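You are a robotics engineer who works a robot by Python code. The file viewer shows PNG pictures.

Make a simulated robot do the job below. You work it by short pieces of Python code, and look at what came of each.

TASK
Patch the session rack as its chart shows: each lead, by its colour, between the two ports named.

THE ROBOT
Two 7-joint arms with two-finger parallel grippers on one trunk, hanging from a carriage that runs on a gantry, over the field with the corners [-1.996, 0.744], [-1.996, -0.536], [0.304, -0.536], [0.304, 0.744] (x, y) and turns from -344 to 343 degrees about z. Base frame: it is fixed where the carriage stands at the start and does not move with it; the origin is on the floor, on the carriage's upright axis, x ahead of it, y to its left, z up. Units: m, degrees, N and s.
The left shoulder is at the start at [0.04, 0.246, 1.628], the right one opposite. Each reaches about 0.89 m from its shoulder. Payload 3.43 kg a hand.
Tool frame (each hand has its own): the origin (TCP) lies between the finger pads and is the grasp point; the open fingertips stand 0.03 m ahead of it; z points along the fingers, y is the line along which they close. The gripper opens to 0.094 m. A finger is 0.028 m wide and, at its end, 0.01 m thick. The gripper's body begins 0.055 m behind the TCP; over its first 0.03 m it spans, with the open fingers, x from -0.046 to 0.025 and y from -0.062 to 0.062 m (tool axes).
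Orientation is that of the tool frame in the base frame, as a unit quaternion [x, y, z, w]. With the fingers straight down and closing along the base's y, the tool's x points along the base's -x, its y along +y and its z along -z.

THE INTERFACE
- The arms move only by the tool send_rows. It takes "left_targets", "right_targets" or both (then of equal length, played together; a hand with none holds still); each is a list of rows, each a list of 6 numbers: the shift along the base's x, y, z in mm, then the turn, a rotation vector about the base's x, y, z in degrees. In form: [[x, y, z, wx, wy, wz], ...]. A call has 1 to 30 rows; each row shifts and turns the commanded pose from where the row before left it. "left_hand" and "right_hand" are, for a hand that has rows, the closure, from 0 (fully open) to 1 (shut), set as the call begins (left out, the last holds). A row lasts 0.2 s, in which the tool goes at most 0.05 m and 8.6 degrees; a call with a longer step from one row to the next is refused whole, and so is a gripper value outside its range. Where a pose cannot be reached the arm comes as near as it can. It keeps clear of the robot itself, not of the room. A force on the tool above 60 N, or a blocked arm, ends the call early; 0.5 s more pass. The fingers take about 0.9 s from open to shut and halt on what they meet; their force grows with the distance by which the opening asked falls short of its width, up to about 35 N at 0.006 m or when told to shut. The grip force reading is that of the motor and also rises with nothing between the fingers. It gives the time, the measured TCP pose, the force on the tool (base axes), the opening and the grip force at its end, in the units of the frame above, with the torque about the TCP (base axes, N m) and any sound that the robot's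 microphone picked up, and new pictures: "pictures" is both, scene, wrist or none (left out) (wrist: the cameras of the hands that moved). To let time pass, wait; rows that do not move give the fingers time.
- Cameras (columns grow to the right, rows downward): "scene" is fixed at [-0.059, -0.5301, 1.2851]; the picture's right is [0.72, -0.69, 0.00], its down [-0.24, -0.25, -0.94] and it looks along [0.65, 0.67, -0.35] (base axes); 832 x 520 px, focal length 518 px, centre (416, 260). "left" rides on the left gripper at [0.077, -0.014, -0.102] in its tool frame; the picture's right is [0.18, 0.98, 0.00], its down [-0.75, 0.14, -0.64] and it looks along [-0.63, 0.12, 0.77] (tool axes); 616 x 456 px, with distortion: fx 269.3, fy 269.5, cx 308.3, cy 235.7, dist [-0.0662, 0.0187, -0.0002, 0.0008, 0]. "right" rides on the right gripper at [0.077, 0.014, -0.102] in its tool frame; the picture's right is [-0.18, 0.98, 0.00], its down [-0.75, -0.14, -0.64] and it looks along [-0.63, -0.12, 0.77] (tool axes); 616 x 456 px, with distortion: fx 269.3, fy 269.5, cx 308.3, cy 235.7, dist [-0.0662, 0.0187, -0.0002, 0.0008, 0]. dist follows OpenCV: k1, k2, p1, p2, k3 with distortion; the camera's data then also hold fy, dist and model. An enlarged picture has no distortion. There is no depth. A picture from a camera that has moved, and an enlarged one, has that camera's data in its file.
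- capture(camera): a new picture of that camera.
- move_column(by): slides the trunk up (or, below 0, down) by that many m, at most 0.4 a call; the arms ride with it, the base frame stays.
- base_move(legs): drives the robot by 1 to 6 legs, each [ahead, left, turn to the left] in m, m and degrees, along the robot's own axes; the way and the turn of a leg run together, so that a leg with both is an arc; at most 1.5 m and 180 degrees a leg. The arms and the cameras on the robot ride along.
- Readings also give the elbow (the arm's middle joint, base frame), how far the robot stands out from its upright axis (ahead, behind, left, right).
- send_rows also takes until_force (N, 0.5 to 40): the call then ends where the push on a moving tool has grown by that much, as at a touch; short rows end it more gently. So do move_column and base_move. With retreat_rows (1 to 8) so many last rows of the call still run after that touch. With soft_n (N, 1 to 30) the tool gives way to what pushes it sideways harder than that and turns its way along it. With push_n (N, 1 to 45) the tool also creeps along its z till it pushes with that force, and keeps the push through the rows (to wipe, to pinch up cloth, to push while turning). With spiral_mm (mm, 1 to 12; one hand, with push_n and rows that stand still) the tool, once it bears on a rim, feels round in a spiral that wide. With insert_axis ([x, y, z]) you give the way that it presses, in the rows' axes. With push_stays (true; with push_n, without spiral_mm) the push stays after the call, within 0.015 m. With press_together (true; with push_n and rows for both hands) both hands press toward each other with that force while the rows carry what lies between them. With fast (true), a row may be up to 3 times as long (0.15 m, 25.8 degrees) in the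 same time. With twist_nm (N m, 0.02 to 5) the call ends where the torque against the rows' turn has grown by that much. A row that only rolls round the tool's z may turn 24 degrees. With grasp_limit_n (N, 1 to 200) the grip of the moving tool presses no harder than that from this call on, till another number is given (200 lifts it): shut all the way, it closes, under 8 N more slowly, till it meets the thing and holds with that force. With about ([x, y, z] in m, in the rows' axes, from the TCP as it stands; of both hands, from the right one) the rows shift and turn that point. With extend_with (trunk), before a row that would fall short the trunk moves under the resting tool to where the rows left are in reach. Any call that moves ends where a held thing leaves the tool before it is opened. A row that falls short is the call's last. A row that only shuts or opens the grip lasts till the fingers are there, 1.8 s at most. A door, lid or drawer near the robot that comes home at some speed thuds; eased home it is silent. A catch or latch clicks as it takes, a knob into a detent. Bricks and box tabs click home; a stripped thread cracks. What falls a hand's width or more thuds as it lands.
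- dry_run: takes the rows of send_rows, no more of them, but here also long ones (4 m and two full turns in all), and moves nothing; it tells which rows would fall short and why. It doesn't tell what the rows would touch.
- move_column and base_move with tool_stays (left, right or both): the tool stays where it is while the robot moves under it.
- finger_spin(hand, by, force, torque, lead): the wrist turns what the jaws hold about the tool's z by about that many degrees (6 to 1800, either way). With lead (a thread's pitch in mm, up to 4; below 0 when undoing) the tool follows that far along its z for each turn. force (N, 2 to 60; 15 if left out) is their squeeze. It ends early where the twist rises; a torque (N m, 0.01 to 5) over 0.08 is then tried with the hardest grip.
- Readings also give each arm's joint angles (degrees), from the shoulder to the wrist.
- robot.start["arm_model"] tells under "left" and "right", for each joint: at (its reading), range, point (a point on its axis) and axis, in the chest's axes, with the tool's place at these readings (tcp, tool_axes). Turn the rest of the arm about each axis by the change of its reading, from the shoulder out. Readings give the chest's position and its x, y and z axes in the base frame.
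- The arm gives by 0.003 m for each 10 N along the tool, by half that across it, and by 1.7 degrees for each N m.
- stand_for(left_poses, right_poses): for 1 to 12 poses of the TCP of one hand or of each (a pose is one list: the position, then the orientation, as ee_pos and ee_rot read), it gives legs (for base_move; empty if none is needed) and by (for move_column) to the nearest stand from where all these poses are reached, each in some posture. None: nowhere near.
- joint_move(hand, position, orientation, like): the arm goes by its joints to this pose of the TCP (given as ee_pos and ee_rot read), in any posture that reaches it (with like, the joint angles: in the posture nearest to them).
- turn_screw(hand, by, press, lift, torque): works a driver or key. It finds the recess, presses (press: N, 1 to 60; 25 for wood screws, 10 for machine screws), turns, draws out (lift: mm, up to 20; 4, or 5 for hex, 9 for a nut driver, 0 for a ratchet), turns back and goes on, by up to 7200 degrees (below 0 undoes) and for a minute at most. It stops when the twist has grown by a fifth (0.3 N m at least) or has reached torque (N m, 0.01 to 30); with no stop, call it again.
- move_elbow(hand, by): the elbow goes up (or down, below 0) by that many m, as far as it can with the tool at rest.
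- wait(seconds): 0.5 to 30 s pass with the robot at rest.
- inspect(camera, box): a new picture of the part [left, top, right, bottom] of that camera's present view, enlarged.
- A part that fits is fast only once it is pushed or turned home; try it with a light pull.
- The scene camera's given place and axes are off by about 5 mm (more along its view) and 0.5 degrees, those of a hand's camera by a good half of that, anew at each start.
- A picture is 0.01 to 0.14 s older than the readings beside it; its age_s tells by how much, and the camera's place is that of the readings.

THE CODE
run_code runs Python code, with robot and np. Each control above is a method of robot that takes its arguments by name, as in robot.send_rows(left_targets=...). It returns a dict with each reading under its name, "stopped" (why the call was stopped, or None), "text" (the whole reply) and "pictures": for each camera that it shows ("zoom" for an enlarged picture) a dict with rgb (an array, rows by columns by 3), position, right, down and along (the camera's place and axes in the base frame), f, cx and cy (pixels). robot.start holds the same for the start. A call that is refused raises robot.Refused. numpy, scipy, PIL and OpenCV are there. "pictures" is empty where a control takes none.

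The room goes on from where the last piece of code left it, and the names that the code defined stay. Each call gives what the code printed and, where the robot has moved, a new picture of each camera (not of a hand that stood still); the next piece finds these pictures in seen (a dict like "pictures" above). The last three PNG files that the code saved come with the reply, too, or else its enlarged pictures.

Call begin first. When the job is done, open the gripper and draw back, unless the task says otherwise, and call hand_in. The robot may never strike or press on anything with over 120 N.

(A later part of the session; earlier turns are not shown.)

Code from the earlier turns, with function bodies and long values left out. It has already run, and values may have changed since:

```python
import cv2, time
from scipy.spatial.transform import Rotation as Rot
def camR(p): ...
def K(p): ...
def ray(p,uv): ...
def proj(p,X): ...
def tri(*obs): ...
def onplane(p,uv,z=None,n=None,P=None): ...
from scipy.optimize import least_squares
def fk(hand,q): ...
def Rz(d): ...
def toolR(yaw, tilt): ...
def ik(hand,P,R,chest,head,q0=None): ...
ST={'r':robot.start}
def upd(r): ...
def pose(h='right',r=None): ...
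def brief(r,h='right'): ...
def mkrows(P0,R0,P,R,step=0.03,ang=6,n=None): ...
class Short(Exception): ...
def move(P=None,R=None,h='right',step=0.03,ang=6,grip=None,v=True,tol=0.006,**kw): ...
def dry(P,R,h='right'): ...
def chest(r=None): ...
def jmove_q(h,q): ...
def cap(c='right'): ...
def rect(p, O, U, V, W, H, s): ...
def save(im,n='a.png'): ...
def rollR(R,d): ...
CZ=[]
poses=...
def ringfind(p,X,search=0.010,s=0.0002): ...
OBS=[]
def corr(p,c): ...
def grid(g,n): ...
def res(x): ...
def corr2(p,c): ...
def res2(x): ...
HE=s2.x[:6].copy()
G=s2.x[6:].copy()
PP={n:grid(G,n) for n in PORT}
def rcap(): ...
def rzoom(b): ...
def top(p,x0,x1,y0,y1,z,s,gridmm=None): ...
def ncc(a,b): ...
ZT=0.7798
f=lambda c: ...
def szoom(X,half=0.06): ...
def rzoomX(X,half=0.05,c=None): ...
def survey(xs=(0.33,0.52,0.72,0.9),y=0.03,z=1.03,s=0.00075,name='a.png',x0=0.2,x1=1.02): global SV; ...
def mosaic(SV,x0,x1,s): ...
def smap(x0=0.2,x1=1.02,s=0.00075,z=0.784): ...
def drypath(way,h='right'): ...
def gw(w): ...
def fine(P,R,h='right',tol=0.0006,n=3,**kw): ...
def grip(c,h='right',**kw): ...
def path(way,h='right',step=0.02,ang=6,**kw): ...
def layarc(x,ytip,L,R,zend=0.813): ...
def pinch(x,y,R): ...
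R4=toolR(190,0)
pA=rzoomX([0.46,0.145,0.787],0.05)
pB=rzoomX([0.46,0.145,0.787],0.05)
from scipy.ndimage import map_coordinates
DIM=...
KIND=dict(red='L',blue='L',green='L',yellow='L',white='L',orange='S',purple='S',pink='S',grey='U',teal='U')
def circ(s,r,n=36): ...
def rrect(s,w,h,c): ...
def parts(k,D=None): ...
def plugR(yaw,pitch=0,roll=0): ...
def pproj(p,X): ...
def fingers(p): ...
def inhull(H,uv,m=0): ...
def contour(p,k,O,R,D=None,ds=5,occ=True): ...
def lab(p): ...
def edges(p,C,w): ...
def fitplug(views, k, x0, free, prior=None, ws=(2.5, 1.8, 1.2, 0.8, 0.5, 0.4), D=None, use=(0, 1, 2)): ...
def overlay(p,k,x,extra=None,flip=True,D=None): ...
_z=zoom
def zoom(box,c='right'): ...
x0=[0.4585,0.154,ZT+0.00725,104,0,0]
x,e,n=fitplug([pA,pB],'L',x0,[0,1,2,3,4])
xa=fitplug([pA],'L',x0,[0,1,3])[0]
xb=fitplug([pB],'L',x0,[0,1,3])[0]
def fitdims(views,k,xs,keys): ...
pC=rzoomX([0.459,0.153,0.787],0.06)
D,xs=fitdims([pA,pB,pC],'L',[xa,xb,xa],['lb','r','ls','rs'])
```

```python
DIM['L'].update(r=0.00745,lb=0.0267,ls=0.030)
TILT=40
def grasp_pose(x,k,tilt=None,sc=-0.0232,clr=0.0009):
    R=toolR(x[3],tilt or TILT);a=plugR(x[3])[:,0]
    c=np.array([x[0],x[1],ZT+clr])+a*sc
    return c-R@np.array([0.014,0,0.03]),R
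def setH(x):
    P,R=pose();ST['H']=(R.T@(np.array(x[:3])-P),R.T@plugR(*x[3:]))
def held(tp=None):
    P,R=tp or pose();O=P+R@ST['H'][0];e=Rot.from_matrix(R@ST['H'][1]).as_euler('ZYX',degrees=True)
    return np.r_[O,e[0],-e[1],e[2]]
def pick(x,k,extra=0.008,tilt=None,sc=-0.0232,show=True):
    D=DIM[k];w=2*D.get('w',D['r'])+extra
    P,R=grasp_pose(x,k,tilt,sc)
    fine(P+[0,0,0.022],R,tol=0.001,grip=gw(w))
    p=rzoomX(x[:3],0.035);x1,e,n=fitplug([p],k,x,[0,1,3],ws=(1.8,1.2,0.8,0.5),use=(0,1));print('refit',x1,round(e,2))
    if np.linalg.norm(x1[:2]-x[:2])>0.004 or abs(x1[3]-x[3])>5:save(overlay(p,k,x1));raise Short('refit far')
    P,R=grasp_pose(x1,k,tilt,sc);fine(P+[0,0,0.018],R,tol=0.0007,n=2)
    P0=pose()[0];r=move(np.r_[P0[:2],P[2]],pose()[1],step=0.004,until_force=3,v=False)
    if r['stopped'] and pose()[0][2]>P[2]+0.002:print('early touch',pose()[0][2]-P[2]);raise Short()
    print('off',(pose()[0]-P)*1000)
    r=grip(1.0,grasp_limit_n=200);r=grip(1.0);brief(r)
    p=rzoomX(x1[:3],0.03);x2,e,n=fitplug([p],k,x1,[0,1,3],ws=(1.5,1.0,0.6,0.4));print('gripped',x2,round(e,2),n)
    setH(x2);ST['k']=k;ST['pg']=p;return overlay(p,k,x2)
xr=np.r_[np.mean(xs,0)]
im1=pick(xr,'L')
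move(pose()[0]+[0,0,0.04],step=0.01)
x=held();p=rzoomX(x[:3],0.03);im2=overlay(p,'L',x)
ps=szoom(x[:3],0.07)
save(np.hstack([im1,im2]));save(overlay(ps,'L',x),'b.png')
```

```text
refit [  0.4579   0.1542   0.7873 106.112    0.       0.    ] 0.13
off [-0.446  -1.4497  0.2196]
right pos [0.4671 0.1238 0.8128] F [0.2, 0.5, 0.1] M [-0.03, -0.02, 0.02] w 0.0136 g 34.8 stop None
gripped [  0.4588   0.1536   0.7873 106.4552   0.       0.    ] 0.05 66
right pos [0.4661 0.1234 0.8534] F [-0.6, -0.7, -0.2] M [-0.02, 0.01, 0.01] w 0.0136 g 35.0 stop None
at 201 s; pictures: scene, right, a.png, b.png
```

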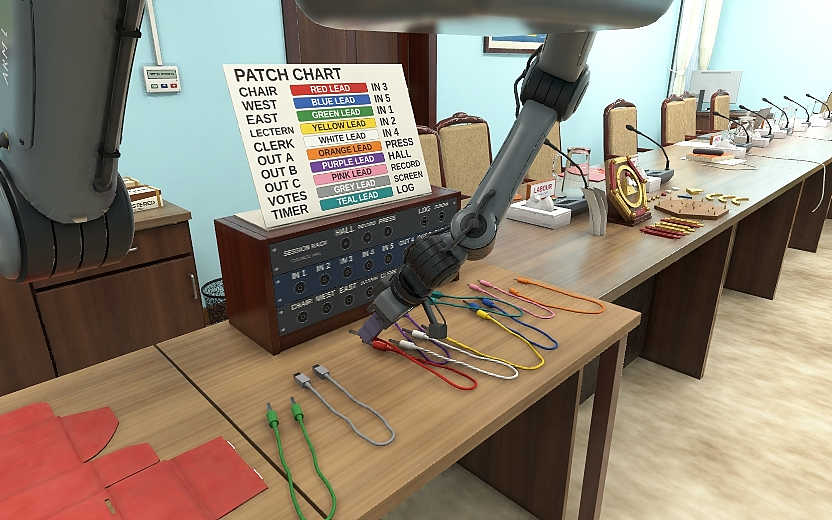

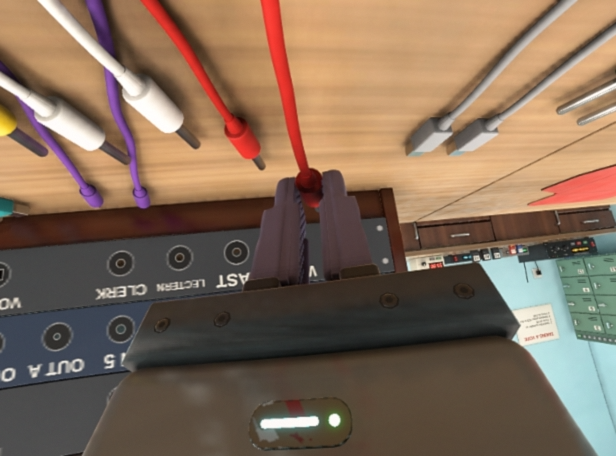

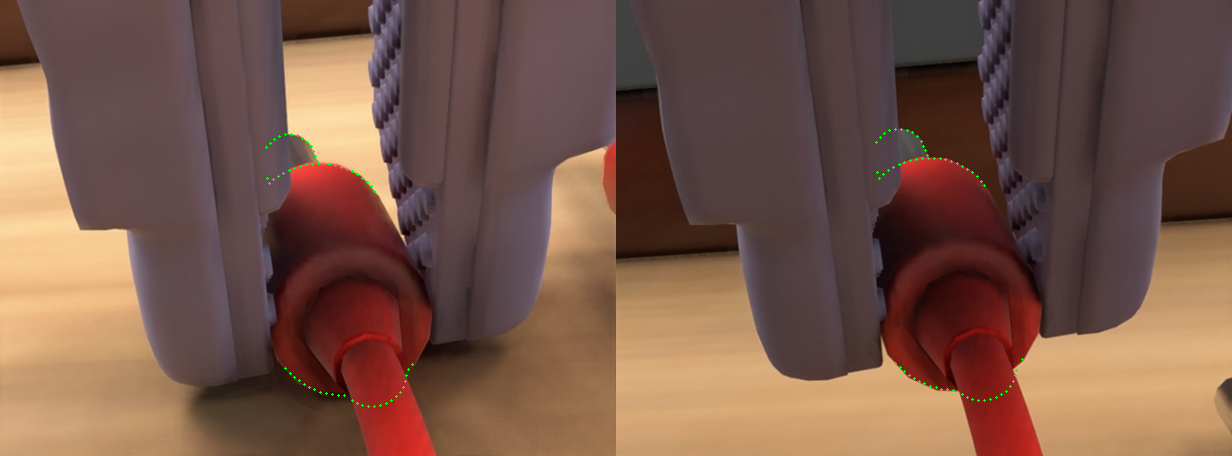

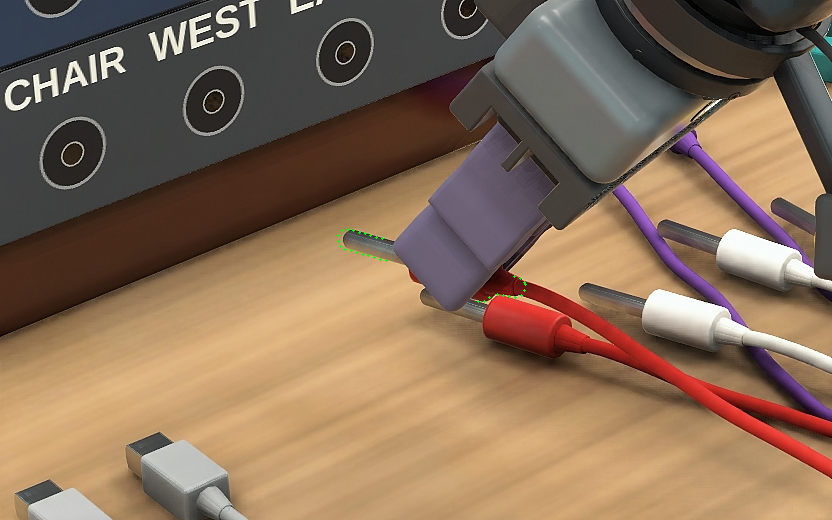

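```python
def gmask(p):
    m=np.ones(p['rgb'].shape[:2],np.uint8)*255
    if p['cam']=='scene':return m
    P,R=p['tp']
    body=np.array([[x,y,z] for x in(-0.048,0.027) for y in(-0.066,0.066) for z in(-0.052,-0.085)])@R.T+P
    for F in fingers(p)+[body]:
        H=cv2.convexHull(np.clip(pproj(p,F),-2e4,2e4).astype(np.int32));cv2.fillConvexPoly(m,H,0)
    return cv2.erode(m,np.ones((9,9),np.uint8))
RS=0.00025;RO=np.array([0.352,G[1],0.995]);RW,RH=2030,760
stack=[]
for k in range(len(poses)):
    ob=[o for o in OBS if o[0]//3==k]
    if len(ob)<14:continue
    f=lambda c:np.concatenate([proj(corr2(CZ[o[0]],c),PP[o[1]])-o[2] for o in ob])
    t=least_squares(f,HE,x_scale=[1e-3]*3+[1e-2]*3,loss='soft_l1')
    for j in range(3):
        p=corr2(CZ[3*k+j],t.x);p['w']=0.094
        im=rect(p,RO,[1,0,0],[0,0,-1],RW,RH,RS).astype(np.float32).mean(2)
        m=rect(dict(p,rgb=gmask(p)),RO,[1,0,0],[0,0,-1],RW,RH,RS)>250
        m=cv2.erode(m.astype(np.uint8),np.ones((15,15)))>0
        if m.sum()>1000:im=im/np.median(im[m])*70;im[~m]=np.nan;stack.append(im)
import warnings;warnings.simplefilter('ignore')
REF=np.nan_to_num(np.nanmedian(np.array(stack),0),nan=70).astype(np.float32)
LM=[]
for n,X in PP.items():
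    LM.append((X.copy(),0.0145,0.0145))
    for dx in ((-0.008,0.008) if n.startswith('IN') or n=='LOG' else (-0.014,0,0.014)):LM.append((X+[dx,0,0.0275],0.009,0.009))
for x in (0.382,0.405,0.428,0.451,0.474):LM.append((np.array([x,G[1],0.977]),0.011,0.009))
vis=cv2.cvtColor(np.clip(REF,0,255).astype(np.uint8),cv2.COLOR_GRAY2RGB)
for X,a,b in LM:
    u,v=(X[0]-RO[0])/RS,(RO[2]-X[2])/RS;cv2.rectangle(vis,(int(u-a/RS),int(v-b/RS)),(int(u+a/RS),int(v+b/RS)),(0,160,0),1)
save(cv2.resize(vis,None,fx=0.5,fy=0.5,interpolation=cv2.INTER_AREA))
def lmatch(p,search=0.004,thr=0.85):
    im=rect(p,RO,[1,0,0],[0,0,-1],RW,RH,RS).astype(np.float32).mean(2);m=rect(dict(p,rgb=gmask(p)),RO,[1,0,0],[0,0,-1],RW,RH,RS)>250
    out=[];sp=int(search/RS)
    for X,a,b in LM:
        u,v=int(round((X[0]-RO[0])/RS)),int(round((RO[2]-X[2])/RS));a=int(a/RS);b=int(b/RS)
        if v-b-sp<0 or v+b+sp>=RH or m[v-b:v+b+1,u-a:u+a+1].mean()<0.97:continue
        T=REF[v-b:v+b+1,u-a:u+a+1]
        if T.std()<15:continue
        c=cv2.matchTemplate(im[v-b-sp:v+b+sp+1,u-a-sp:u+a+sp+1],T,cv2.TM_CCOEFF_NORMED);j,i=np.unravel_index(c.argmax(),c.shape)
        if c[j,i]<thr or min(i,j)==0 or max(i,j)==2*sp:continue
        di=0.5*(c[j,i-1]-c[j,i+1])/(c[j,i-1]-2*c[j,i]+c[j,i+1]-1e-12);dj=0.5*(c[j-1,i]-c[j+1,i])/(c[j-1,i]-2*c[j,i]+c[j+1,i]-1e-12)
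        X0=RO+np.array([u*RS,0,-v*RS]);Y=X0+np.array([(i+di-sp)*RS,0,-(j+dj-sp)*RS]);out.append((X0,pproj(p,Y[None])[0]))
    return out
def withtp(p,tp): return corr2(dict(p,tp=tp),HE)
def locate(v=True):
    ps=[rzoom(b) for b in([0,130,308,358],[308,90,616,318])];P,R=ps[0]['tp'];ob=[lmatch(p) for p in ps]
    def tp(c):return (P+c[:3],Rot.from_rotvec(c[3:]).as_matrix()@R)
    def f(c):
        e=[(pproj(withtp(p,tp(c)),np.array([o[0] for o in O]))-np.array([o[1] for o in O])).ravel() for p,O in zip(ps,ob) if O]
        return np.concatenate(e+[c[:3]/0.001*0.2,np.degrees(c[3:])/0.2*0.2])
    s=least_squares(f,np.zeros(6),x_scale=[1e-3]*3+[3e-3]*3,loss='soft_l1',f_scale=0.5)
    if v:print('loc',[len(o) for o in ob],(s.x[:3]*1000).round(2),np.degrees(s.x[3:]).round(2),np.median(abs(s.fun)).round(2))
    return tp(s.x)
def tool_for(O,yaw=90,pitch=0,roll=None):
    # tool pose that puts the held plug's body front at O with given direction
    HR=ST['H'][1]
    if roll is None:
        R0=toolR(yaw,TILT);a=R0@HR[:,0];b=plugR(yaw,pitch)[:,0];ax=np.cross(a,b);R=Rot.from_rotvec(ax/max(np.linalg.norm(ax),1e-9)*np.arctan2(np.linalg.norm(ax),a@b)).as_matrix()@R0
    else:R=plugR(yaw,pitch,roll)@HR.T
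    return np.array(O)-R@ST['H'][0],R
def front(port,gap): return PP[port]+np.array([0,-(DIM[ST['k']]['ls']+gap),0])
P,R=tool_for(front('CHAIR',0.04));fine(P,R,step=0.015)
P,R=tool_for(front('CHAIR',0.012));fine(P,R,step=0.01)
tp=locate();x=held(tp);print(x,front('CHAIR',0.012))
p=withtp(rzoomX(x[:3],0.03),tp);ps=szoom(x[:3],0.07)
save(overlay(p,'L',x,[PP['CHAIR']]),'b.png');save(cv2.resize(overlay(ps,'L',x,[PP['CHAIR']])[130:390,208:624],None,fx=2,fy=2),'c.png')
```

```text
loc [13, 0] [-0.78 -0.16 -0.64] [0.09 0.   0.03] 0.04
[ 0.4086  0.2312  0.8407 89.8502  0.3029 -0.1107] [0.4087 0.2312 0.8398]
at 207 s; pictures: scene, right, a.png, b.png, c.png
```

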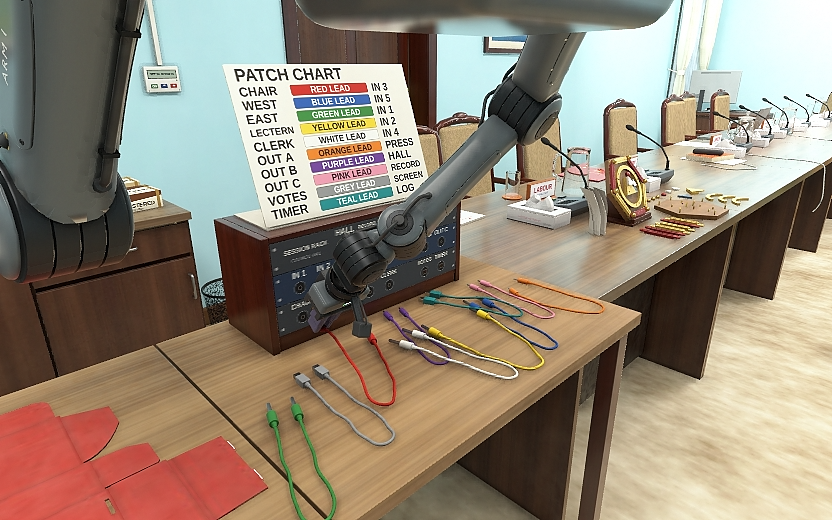

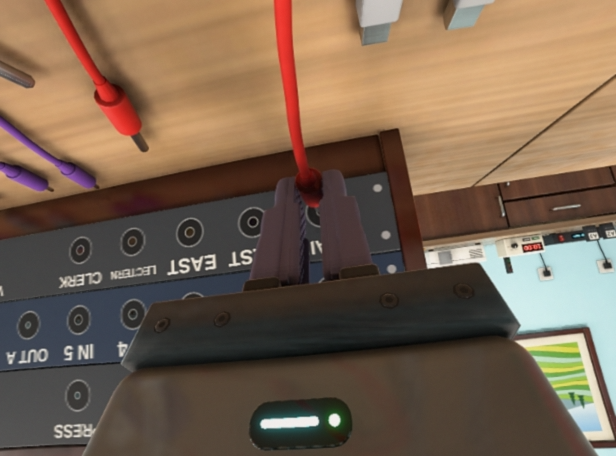

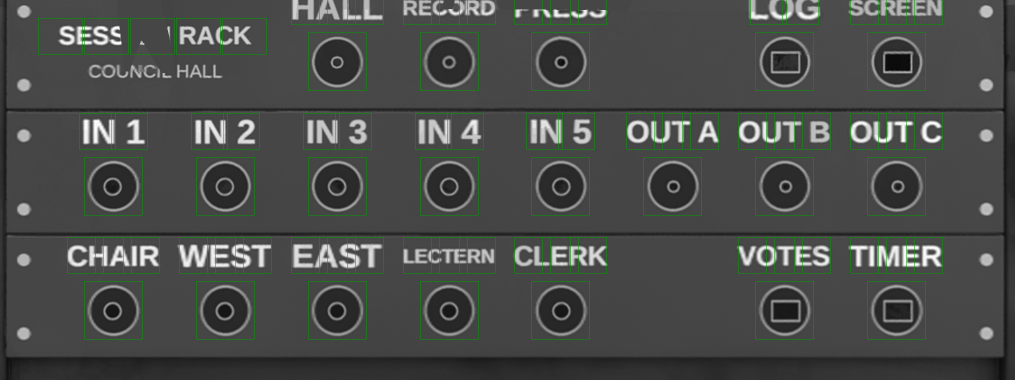

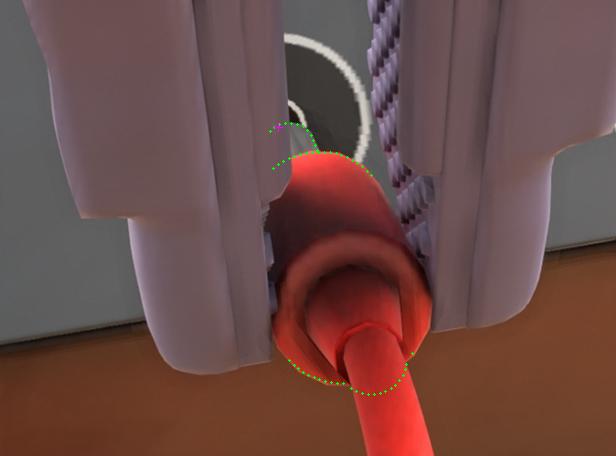

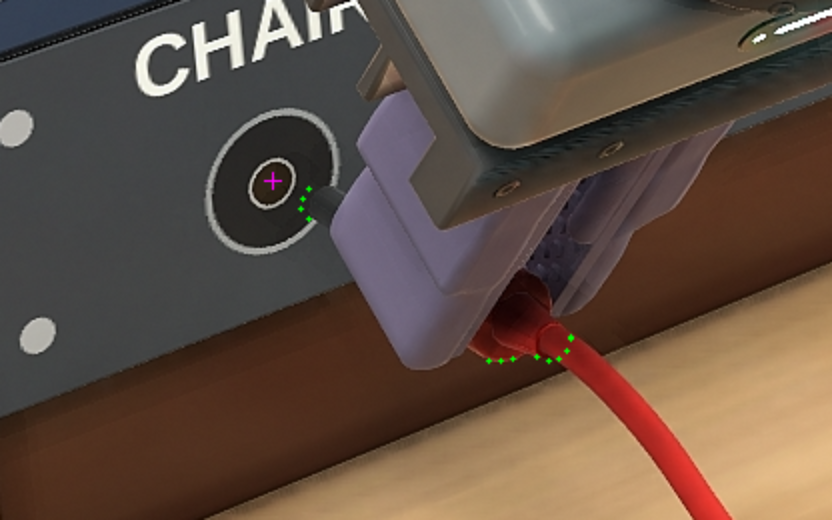

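```python
def rel(d,w=(0,0,0),n=1,**kw):
    r=upd(robot.send_rows(right_targets=[[float(a)/n for a in list(d)+list(w)]]*n,**kw));return r
def tipof(x): return x[:3]+plugR(*x[3:])[:,0]*DIM[ST['k']]['ls']
def align(port,gap,tol=0.3,n=4,off=(0,0,0)):
    for i in range(n):
        tp=locate(v=False);x=held(tp);e=(PP[port]+[0,-gap,0]+np.array(off)/1000-tipof(x))*1000
        print('err mm',e.round(2),'ang',x[3:].round(2),'read-off',((tp[0]-pose()[0])*1000).round(1))
        if max(abs(e[0]),abs(e[2]))<tol and abs(e[1])<1.0:break
        if i<n-1:rel(e,n=max(1,int(np.linalg.norm(e)/4)))
    return tp,x
tp,x=align('CHAIR',0.003)
r=rel([0,9,0],n=9,until_force=5);brief(r)
tp=locate();x=held(tp);print('tip-port',(tipof(x)-PP['CHAIR'])*1000)
ps=szoom(x[:3],0.07);save(cv2.resize(overlay(ps,'L',x,[PP['CHAIR']])[130:390,208:624],None,fx=1.5,fy=1.5),'c.png')
```

```text
err mm [-0.01  9.02 -1.01] ang [89.85  0.3  -0.11] read-off [-0.8 -0.2 -0.6]
err mm [ 0.24  0.03 -0.83] ang [89.93  0.34 -0.11] read-off [-0.6  0.1 -0.5]
err mm [-0.29  0.18 -0.68] ang [89.91  0.33 -0.14] read-off [-0.6  0.2 -0.5]
err mm [-0.18  0.67  0.19] ang [89.98  0.33 -0.13] read-off [-0.9  0.7  0.8]
right pos [0.4083 0.2185 0.8638] F [-0.6, 0.0, 0.1] M [0.08, -0.04, 0.0] w 0.0132 g 34.4 stop None
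loc [6, 0] [-1.07  0.04  0.22] [ 0.16 -0.13  0.02] 0.05
tip-port [-0.7713  6.4373 -0.8808]
at 210 s; pictures: scene, right, c.png
```

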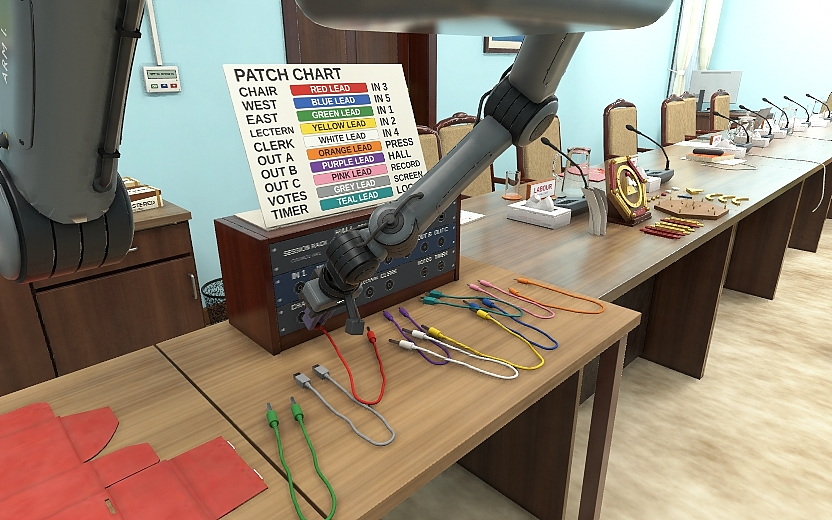

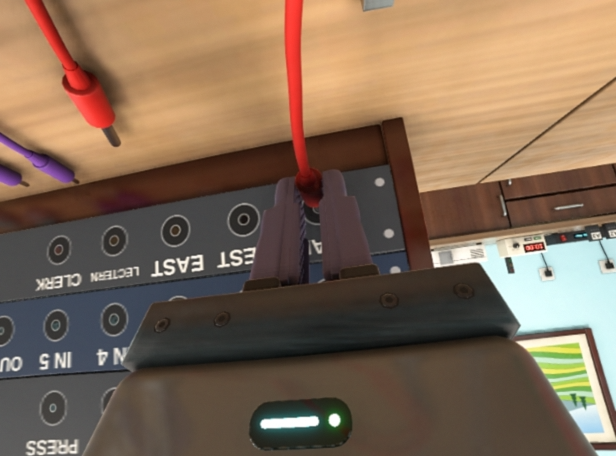

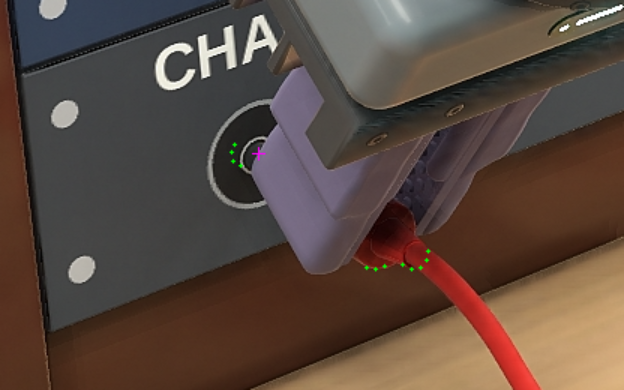

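```python
def extra_text(r):
    keys=('clock','left_','right_','trunk','robot x','stands','chest')
    return ' | '.join(l for l in r['text'].split('\n') if not l.startswith(keys))
off=tp[0]-pose()[0]
def depth():
    P,R=pose();return (tipof(held((P+off,R)))-PP[ST['port']])*1000
ST['port']='CHAIR'
for d,F in((8,10),(8,10),(5,12),(5,14)):
    r=rel([0,d,0],n=d,until_force=F);print(depth().round(1),r['right_contact_force'],r['right_moment'],extra_text(r))
    if r['stopped']:break
```

```text
[-1.4 12.4 -0.8] [-1.7, -3.9, 1.1] [-0.07, 0.09, 0.13] right joints allow a turn about the tool's z of: [180.0, -330.0]
[-1.6 19.1 -1.3] [-0.1, -7.8, 2.7] [-0.11, -0.01, 0.03] right joints allow a turn about the tool's z of: [180.0, -330.0]
[-1.3 20.1 -2.9] [0.3, -13.0, 5.2] [-0.25, -0.01, -0.04] right joints allow a turn about the tool's z of: [180.0, -330.0]
[-1.4 20.8 -2.4] [2.1, -20.2, 7.9] [-0.38, -0.04, -0.06] right joints allow a turn about the tool's z of: [180.0, -330.0]
at 216 s; pictures: scene, right
```

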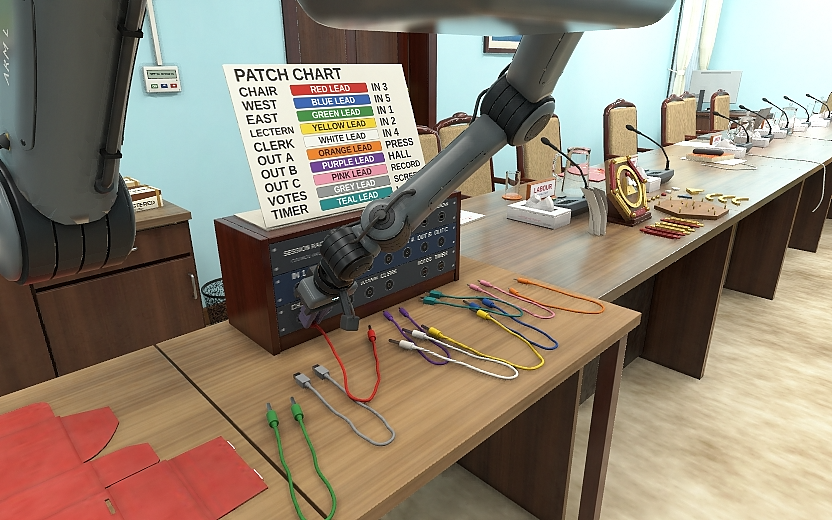

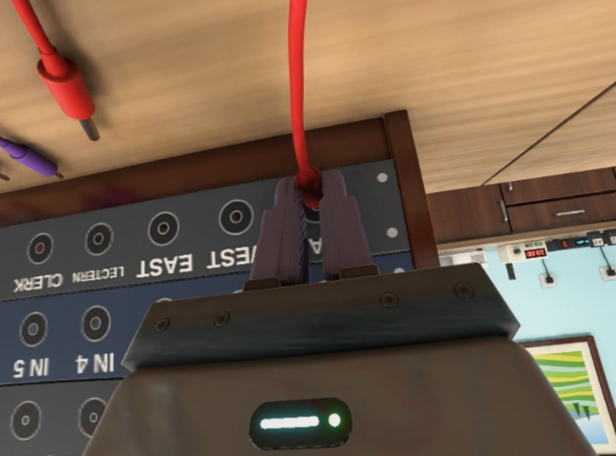

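```python
def force(sec=0.6):
    r=upd(robot.wait(seconds=sec));return np.array(r['right_contact_force']),np.array(r['right_moment'])
tp=locate();x=held(tp);print('tip-port',(tipof(x)-PP['CHAIR'])*1000,x[3:]);print(force())
p=withtp(rzoomX(x[:3],0.03),tp);im1=overlay(p,'L',x)
rel([0,-7,0],n=4);print(force())
tp=locate();x=held(tp);print('tip-port',(tipof(x)-PP['CHAIR'])*1000,x[3:])
p=withtp(rzoomX(x[:3],0.03),tp);save(np.hstack([im1,overlay(p,'L',x)]))
ps=szoom(x[:3],0.07);save(cv2.resize(overlay(ps,'L',x,[PP['CHAIR']])[130:390,208:624],None,fx=1.5,fy=1.5),'c.png')
```

```text
loc [14, 0] [-0.37 -0.65 -0.22] [ 0.02 -0.02 -0.08] 0.07
tip-port [-0.6425 20.0874 -2.8348] [90.1436 -0.7938 -0.4424]
(array([  1.7, -19.5,   8. ]), array([-0.36, -0.05, -0.06]))
(array([-0.3, -9.1,  2.3]), array([-0.27,  0.03,  0.04]))
loc [14, 0] [-0.46 -0.65 -0.22] [-0.03 -0.1  -0.11] 0.07
tip-port [-0.644  20.2608 -2.1334] [90.1897 -0.4116 -0.2949]
at 219 s; pictures: scene, a.png, c.png
```

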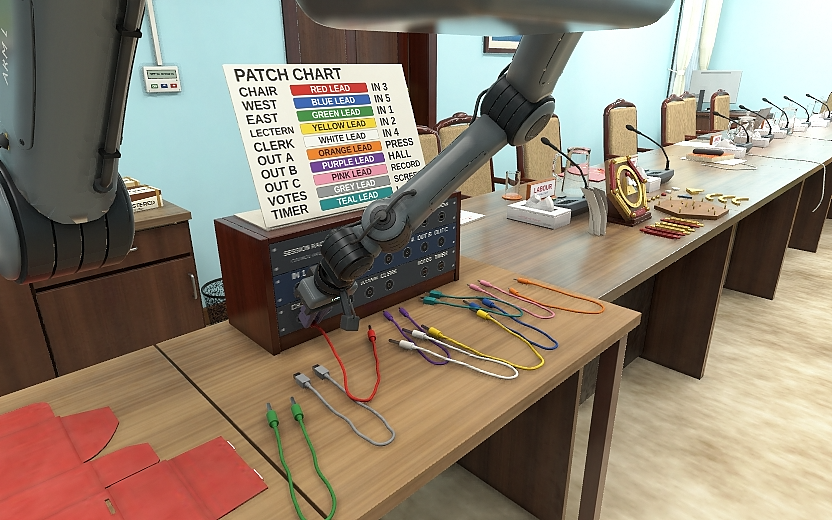

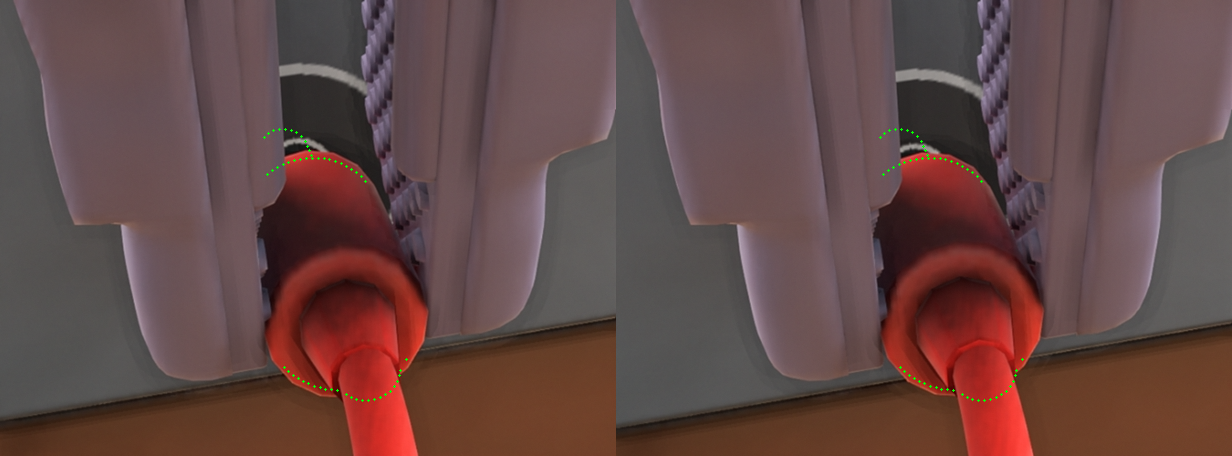

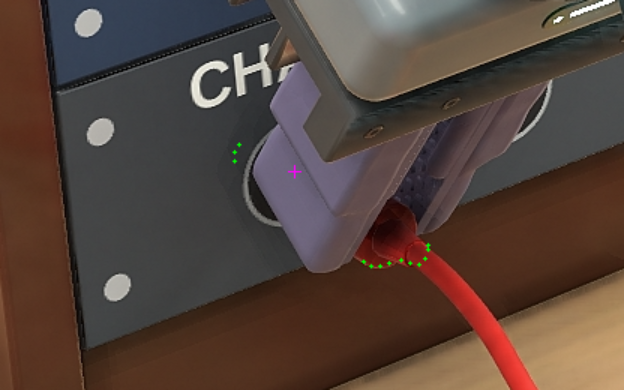

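```python
off=tp[0]-pose()[0]
def still(d=(0,0,0),w=(0,0,0),n=1):
    r=upd(robot.send_rows(right_targets=[[float(a)/n for a in list(d)+list(w)]]*n+[[0]*6]*3));return r,np.array(r['right_contact_force']),np.array(r['right_moment'])
for d in ([0.3,-2,1.5],[0,0,1.0],[0,1,1.0]):
    r,F,M=still(d);print(d,depth().round(1),F,M,extra_text(r)[:80])
for i in range(8):
    d=[np.clip(0.25*F[0],-1,1),1.5,np.clip(0.3*F[2]+0.3,-1,1.5)]
    r,F,M=still(d);print(np.round(d,1),depth().round(1),F,M,[l for l in r['text'].split('\n') if 'sound' in l or 'click' in l])
    if F[1]<-16:break
```

```text
[0.3, -2, 1.5] [-1.  19.8 -2. ] [-1.9 -5.  -2.1] [-0.18  0.04  0.09] right joints allow a turn about the tool's z of: [180.0, -330.0]
[0, 0, 1.0] [-0.7 20.2 -0.1] [-2.5 -4.6 -3. ] [-0.26  0.05  0.08] right joints allow a turn about the tool's z of: [180.0, -330.0]
[0, 1, 1.0] [-0.9 20.3  0.1] [-2.4 -5.1 -4.5] [-0.34  0.08  0.14] right joints allow a turn about the tool's z of: [180.0, -330.0]
[-0.6  1.5 -1. ] [-0.5 20.4  0.1] [-1.  -7.8 -1.5] [-0.24  0.04  0.06] []
[-0.2  1.5 -0.1] [-0.5 19.5  0.9] [ 0.2 -9.5 -1.5] [-0.21  0.    0.  ] []
[ 0.   1.5 -0.1] [-1.4 21.5  0.6] [  1.8 -11.5   3.3] [-0.15 -0.03 -0.02] []
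[0.4 1.5 1.3] [-0.1 24.2 -0.1] [-0.4 -9.  -2.1] [-0.4  -0.01  0.02] []
[-0.1  1.5 -0.3] [-0.3 24.7 -0.3] [-1.4 -9.5 -3. ] [-0.36  0.01  0.09] []
[-0.4  1.5 -0.6] [-0.6 27.1 -0.4] [-0.3 -8.8 -0.2] [-0.26  0.    0.05] []
[-0.1  1.5  0.2] [-0.8 28.7  0.5] [ 0.1 -9.  -0.6] [-0.19  0.01  0.01] []
[0.  1.5 0.1] [-0.2 29.2 -0.8] [ 0.7 -9.9 -0.6] [-0.23 -0.04 -0.02] []
at 229 s; pictures: scene, right
```

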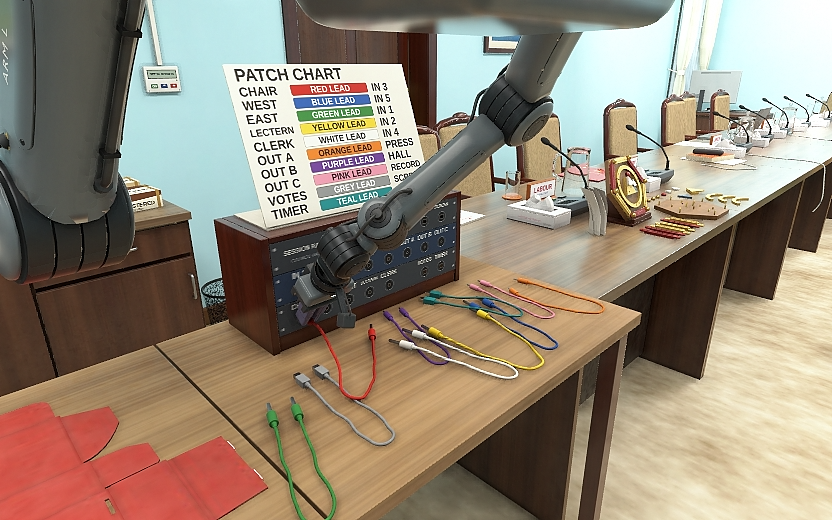

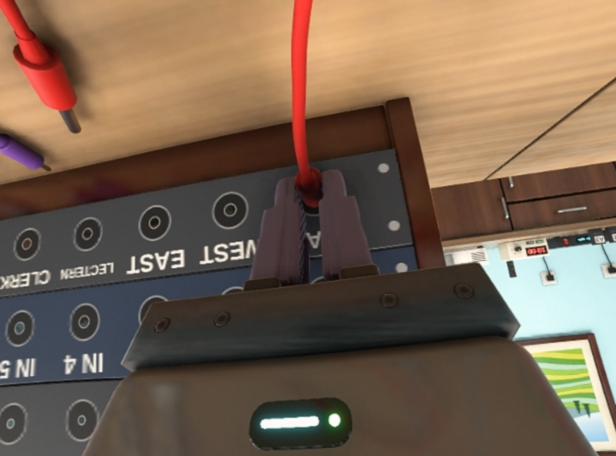

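```python
def snd(r): return [l for l in r['text'].split('\n') if 'sound' in l or 'click' in l or 'hear' in l]
for i in range(7):
    d=[np.clip(0.25*F[0],-1,1),1.5,np.clip(0.3*F[2]+0.3,-1,1.5)]
    r,F,M=still(d);print(np.round(d,1),depth().round(1),F,M,snd(r))
    if F[1]<-16:break
tp=locate();print((tipof(held(tp))-PP['CHAIR'])*1000)
for i in range(5):
    d=[np.clip(0.3*F[0],-1,1),np.clip(0.55*(F[1]+1),-6,2),np.clip(0.3*F[2]+0.08*(F[1]+1),-1.5,1.5)]
    r,F,M=still(d,n=2);print(np.round(d,1),depth().round(1),F,M)
    if np.linalg.norm(F)<2.5:break
grip(gw(0.026));brief(ST['r'])
P,R=pose();move(P+[0,-0.008,0.02],R,step=0.008,v=False);move(P+[0,-0.05,0.07],R,step=0.02)
xs_=np.r_[PP['CHAIR'],90,0,0]
ps=szoom(PP['CHAIR']+[0,-0.015,0],0.07)
tp=locate();p=withtp(rzoomX(PP['CHAIR']+[0,-0.015,0],0.035),tp)
print(fitplug([ps,p],'L',xs_,[0,1,2,3,4],use=(0,1)))
save(np.hstack([cv2.resize(overlay(ps,'L',xs_)[130:390,240:591],(616,456)),overlay(p,'L',xs_)]))
```

```text
[0.2 1.5 0.1] [-1.4 29.2 -0.5] [ 0.1 -9.3  0.6] [-0.22  0.01  0.  ] ['heard: snap']
[0.  1.5 0.5] [-1.6 29.5 -0.5] [ 1.2 -9.7 -1.9] [-0.26  0.    0.  ] []
[ 0.3  1.5 -0.3] [-1.6 29.6 -0.6] [  1.1 -12.1  -1. ] [-0.29 -0.02 -0.02] []
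[0.3 1.5 0. ] [-1.5 29.5 -0.8] [  0.9 -14.5   0.2] [-0.21 -0.01  0.01] []
[0.2 1.5 0.4] [-1.6 29.5 -0.8] [  1.  -18.6   1.7] [-0.2  -0.01 -0.01] []
loc [14, 0] [ 0.22  0.95 -0.04] [ 0.23 -0.07 -0.09] 0.06
[-0.8143 31.2172 -0.3599]
[ 0.3 -6.  -0.9] [-1.5 29.5 -0.6] [  0.5 -10.9   0.3] [-0.23  0.01  0.02]
[ 0.2 -5.4 -0.7] [-1.7 29.6 -0.6] [-0.9 -3.5 -1.6] [-0.18  0.    0.07]
[-0.3 -1.4 -0.7] [-1.3 29.6 -0.5] [-1.   0.8 -3.7] [-0.16  0.06  0.1 ]
[-0.3  1.  -1. ] [-1.4 29.5 -0.4] [-0.6 -1.  -0.1] [-0.07  0.04  0.02]
right pos [0.4098 0.2439 0.8654] F [1.4, -1.6, 1.1] M [-0.02, 0.02, -0.02] w 0.0257 g 0.0 stop None
right pos [0.4095 0.1934 0.9334] F [-0.1, -0.4, -0.2] M [-0.01, 0.02, -0.03] w 0.0261 g 0.1 stop None
loc [28, 0] [-0.68 -0.14  0.28] [ 0.06 -0.04 -0.1 ] 0.04
(array([ 0.4081,  0.2733,  0.84  , 89.8371,  0.395 ,  0.    ]), 0.0027841014809501094, 273)
at 241 s; pictures: scene, right, a.png
```

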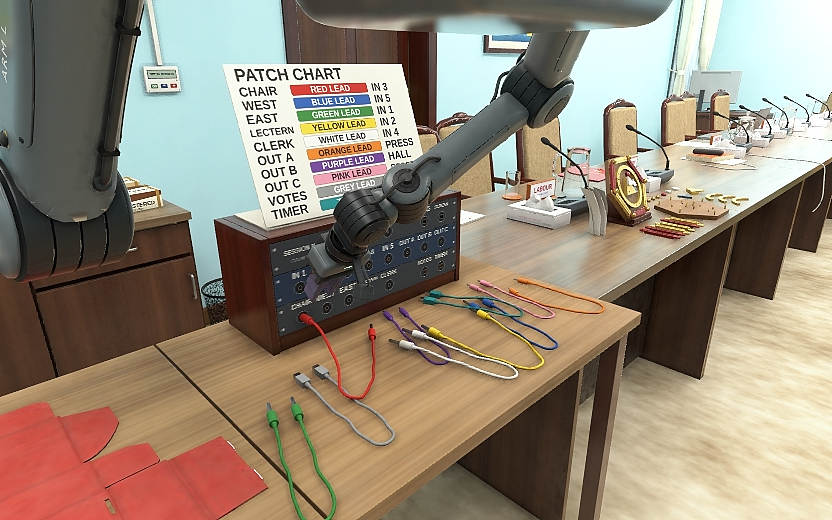

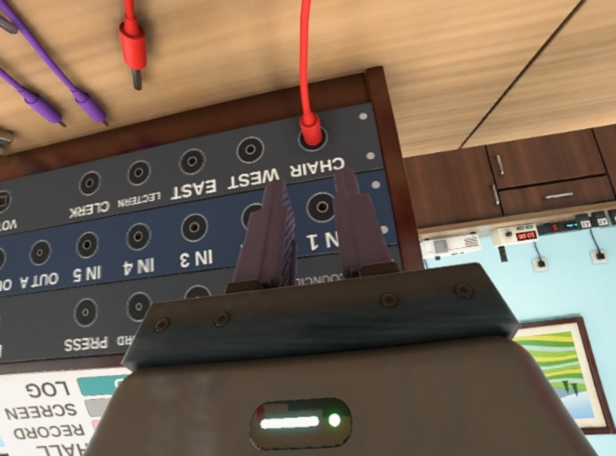

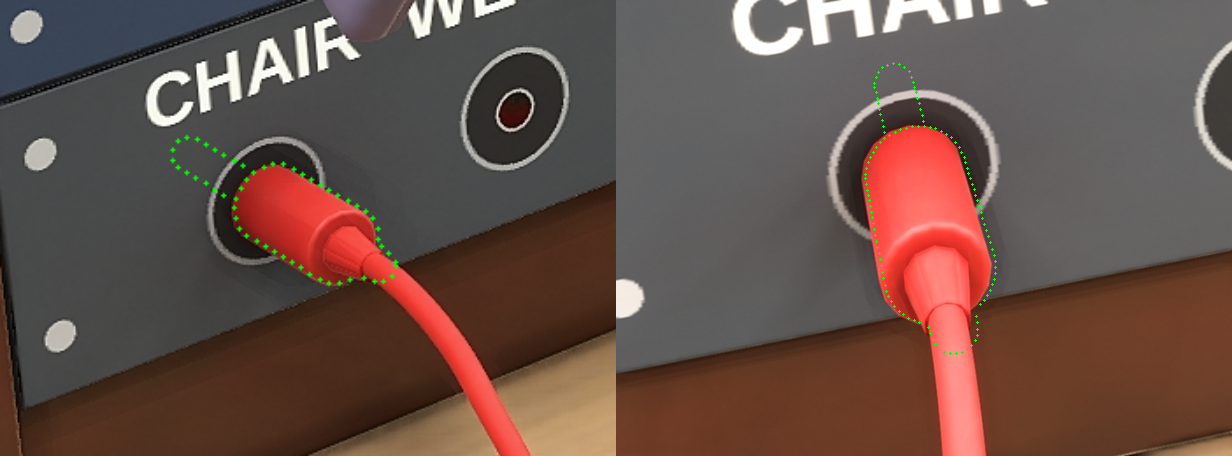

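```python
def approach(port,via=True,roll=None):
    ST['port']=port
    if via:
        P,R=tool_for(front(port,0.045),roll=roll);move(P,R,step=0.015,ang=4,v=False)
    P,R=tool_for(front(port,0.016),roll=roll);fine(P,R,step=0.01,n=1)
    tp=locate();x=held(tp);k=ST['k']
    p=withtp(rzoomX(x[:3]+[0,-0.008,0],0.03),tp);ps=szoom(x[:3],0.07)
    ST['pa']=(p,ps,tp)
    return p,ps,tp,x
def show2(p,ps,x,name='a.png',extra=None):
    k=ST['k'];a=cv2.resize(overlay(ps,k,x,extra)[160:360,281:551],(540,400));b=overlay(p,k,x,extra)[28:428,108:508]
    save(np.hstack([a,b]),name)
def creep(port,gaps=(0.010,0.006,0.003),bias=(0,0,0)):
    global off
    for g in gaps+(None,):
        tp=locate(v=False);x=held(tp);e=(PP[port]+np.array(bias)/1000-tipof(x))*1000
        if g is None:break
        d=e-[0,g*1000,0];rel(d,n=max(1,int(np.ceil(np.linalg.norm(d)/3))))
    print('pre',e.round(2),x[3:].round(1));off=tp[0]-pose()[0];return e
def push(port,Fmax=15,log=True):
    L=DIM[ST['k']]['ls']*1000;snap=False;r,F,M=still();hist=[]
    for i in range(45):
        dep=depth()[1];stp=3.0 if (F[1]>-6 and dep<L-4) else 1.6
        d=[np.clip(0.25*F[0],-1,1),stp,np.clip(0.3*F[2]+(0.25 if F[1]<-3 else 0),-1,1.5)]
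        r,F,M=still(d,n=2 if stp>2 else 1);s_=snd(r);snap|=bool(s_);hist.append((round(float(depth()[1]),1),*F.round(0).astype(int).tolist(),*s_))
        if F[1]<-Fmax or (snap and F[1]<-12):break
    if log:print(hist)
    return snap,F
def unload():
    r,F,M=still()
    for i in range(5):
        if np.linalg.norm(F)<2.8:break
        d=[np.clip(0.3*F[0],-1,1),np.clip(0.55*(F[1]+1),-6,2),np.clip(0.3*F[2]+0.1*(F[1]+1),-1.5,1.5)]
        r,F,M=still(d,n=2)
    return F
def letgo(port,col):
    k=ST['k'];D=DIM[k];grip(gw(2*D.get('w',D['r'])+0.010))
    P,R=pose();move(P+[0,-0.006,0.02],R,step=0.008,v=False);move(P+[0,-0.045,0.06],R,step=0.02,v=False)
    x=np.r_[PP[port],90,0,0];ps=szoom(PP[port]+[0,-0.015,0],0.07);tp=locate(v=False);p=withtp(rzoomX(PP[port]+[0,-0.015,0],0.035),tp)
    y=fitplug([ps,p],k,x,[0,1,2,3,4],use=(0,1))[0];print(col,port,'seat mm',((y[:3]-x[:3])*1000).round(1),y[3:5].round(1));DONE[port]=col
    show2(p,ps,x,'c.png')
DONE={'CHAIR':'red'}
def insert(port,col,Fmax=15,bias=(0,0,0)):
    e=creep(port,bias=bias)
    r=rel([e[0],e[1]+3,e[2]],n=6,until_force=4);r,F,M=still();print('entry',depth().round(1),F)
    if F[1]<-3 and depth()[1]<1.8:
        rel([0,-6,0],n=3);print('on the rim');return False
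    snap,F=push(port,Fmax)
    if not snap:print('no snap');unload();return False
    unload();letgo(port,col);return True
AWAY=([0.82,0.0,1.05],toolR(90,25))
def away():
    P,R=pose()
    if P[1]>0.15:move([P[0],0.14,max(P[2],0.98)],R,v=False)
    move(*AWAY,v=False)
away();save(smap())
```

```text
at 245 s; pictures: scene, right, a.png
```

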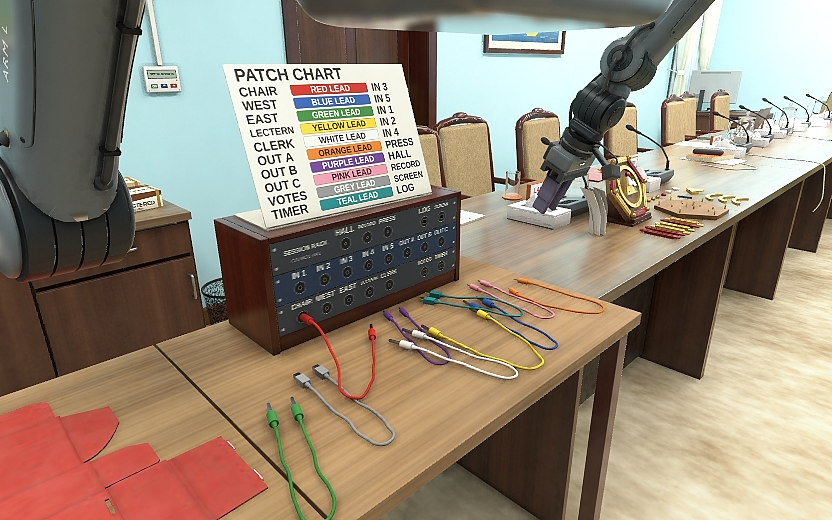

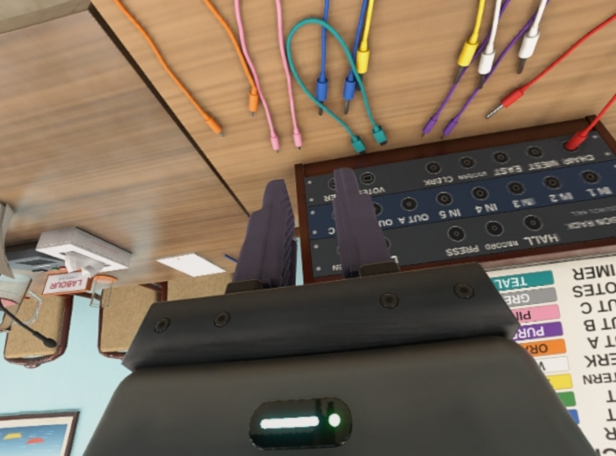

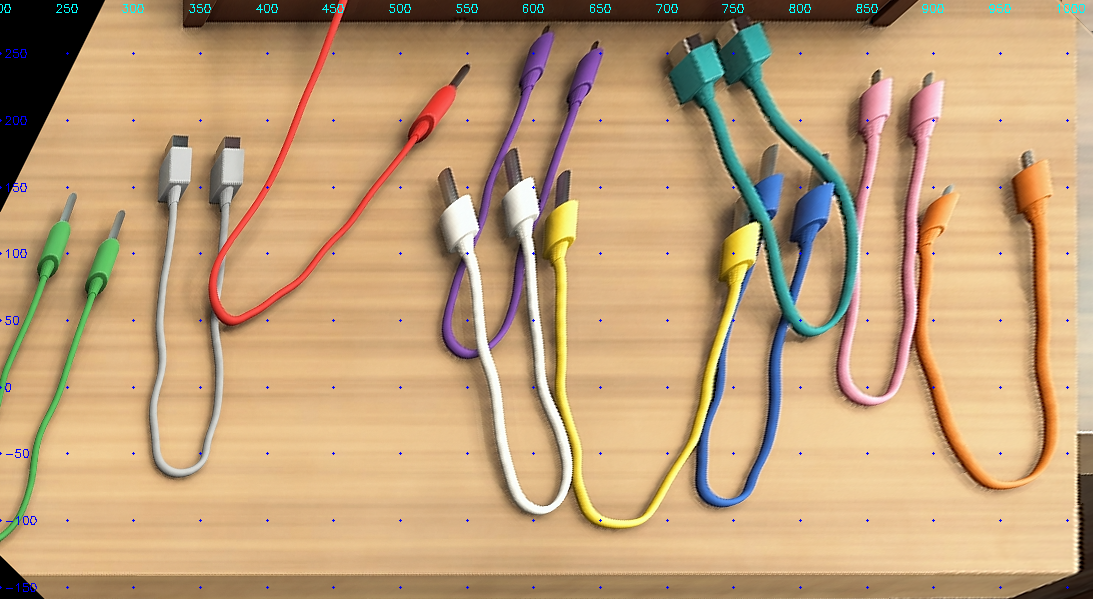

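```python
HUE=dict(red=(1,8,150),orange=(14,5,160),yellow=(27,6,130),green=(62,16,80),teal=(88,10,90),blue=(110,10,100),purple=(137,12,105),pink=(172,9,45))
def cmask(im,col):
    h,s,v=[a.astype(float) for a in cv2.split(cv2.cvtColor(im,cv2.COLOR_RGB2HSV))]
    if col in('white','grey'):return ((s<50)&(v>(150 if col=='white' else 95))).astype(np.float32)
    h0,dh,s0=HUE[col];m=(abs((h-h0+90)%180-90)<dh)&(s>s0)&(v>60)
    if col=='pink':m&=s<150
    return m.astype(np.float32)
def coarse(p,col,g,rad=0.016,dy=30):
    k=KIND[col];D=DIM[k];s=0.0005;W=rad+0.045;im=top(p,g[0]-W,g[0]+W,g[1]-W,g[1]+W,ZT+D['r']+0.001,s);m=cmask(im,col);best=(-9,)
    n=80;yy,xx=np.mgrid[-n:n+1,-n:n+1]*s;yy=-yy;w=D.get('w',D['r'])
    for yaw in np.arange(g[2]-dy,g[2]+dy+1,3):
        c,sn=np.cos(np.radians(yaw)),np.sin(np.radians(yaw));a=xx*c+yy*sn;b=abs(-xx*sn+yy*c)
        ins=((a<0)&(a>-D['lb'])&(b<w))|((a<0)&(a>-0.038)&(b<0.003));out=(a<(0.006 if col not in('white','grey') else 0.0))&(a>-0.038)&(b<w+0.005)&~ins
        T=(ins/ins.sum()-out/out.sum()).astype(np.float32);r=cv2.matchTemplate(m,T,cv2.TM_CCORR);j,i=np.unravel_index(r.argmax(),r.shape)
        if r[j,i]>best[0]:best=(float(r[j,i]),g[0]-W+(i+n)*s,g[1]+W-(j+n)*s,yaw)
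    return np.array([best[1],best[2],ZT+D['r'],best[3],0,0]),best[0]
def find(col,g,via=True,tilt=12,dy=30):
    # g: guess of the body's front (x,y,yaw)
    k=KIND[col];a=plugR(g[2])[:,0];X=np.array([g[0],g[1],ZT+0.007]);R=toolR(g[2],tilt)
    P=X+a*(-0.005)+[0,0,0.115]
    if via:
        P0=pose()[0];move([P[0],min(P[1],0.16),max(P[2]+0.05,0.97)],R,v=False,grip=gw(0.03))
    move(P,R,v=False)
    p=rzoomX(X-a*0.008,0.075);x,sc=coarse(p,col,g,dy=dy);p=rzoomX(x[:3]-a*0.006,0.05)
    x1,e,n=fitplug([p],k,x,[0,1,3],use=(0,1));print(col,'coarse',x[[0,1,3]],round(sc,2),'fit',x1[[0,1,3]],round(e,2));ST['pf']=p
    save(overlay(p,k,x1)[28:428,58:558],'a.png');return x1
def putdown(O,yaw,lift=0.07,way=(),R=None):
    k=ST['k'];O=np.array([O[0],O[1],ZT+DIM[k]['r']]);P,R=tool_for(O,yaw,roll=0 if k=='U' else None)
    path(list(way)+[(P+[0,0,lift],R),(P+[0,0,0.012],R)],step=0.014,ang=4)
    r=move(P+[0,0,0.0003],R,step=0.003,until_force=3,v=False);D=DIM[k]
    grip(gw(2*D.get('w',D['r'])+0.009));move(pose()[0]+[0,0,0.06],R,step=0.012,v=False)
x=find('red',[0.535,0.218,56])
```

```text
red coarse [ 0.5265  0.209  53.    ] 0.91 fit [ 0.5262  0.2088 53.3565] 0.0
at 249 s; pictures: scene, right, a.png
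```

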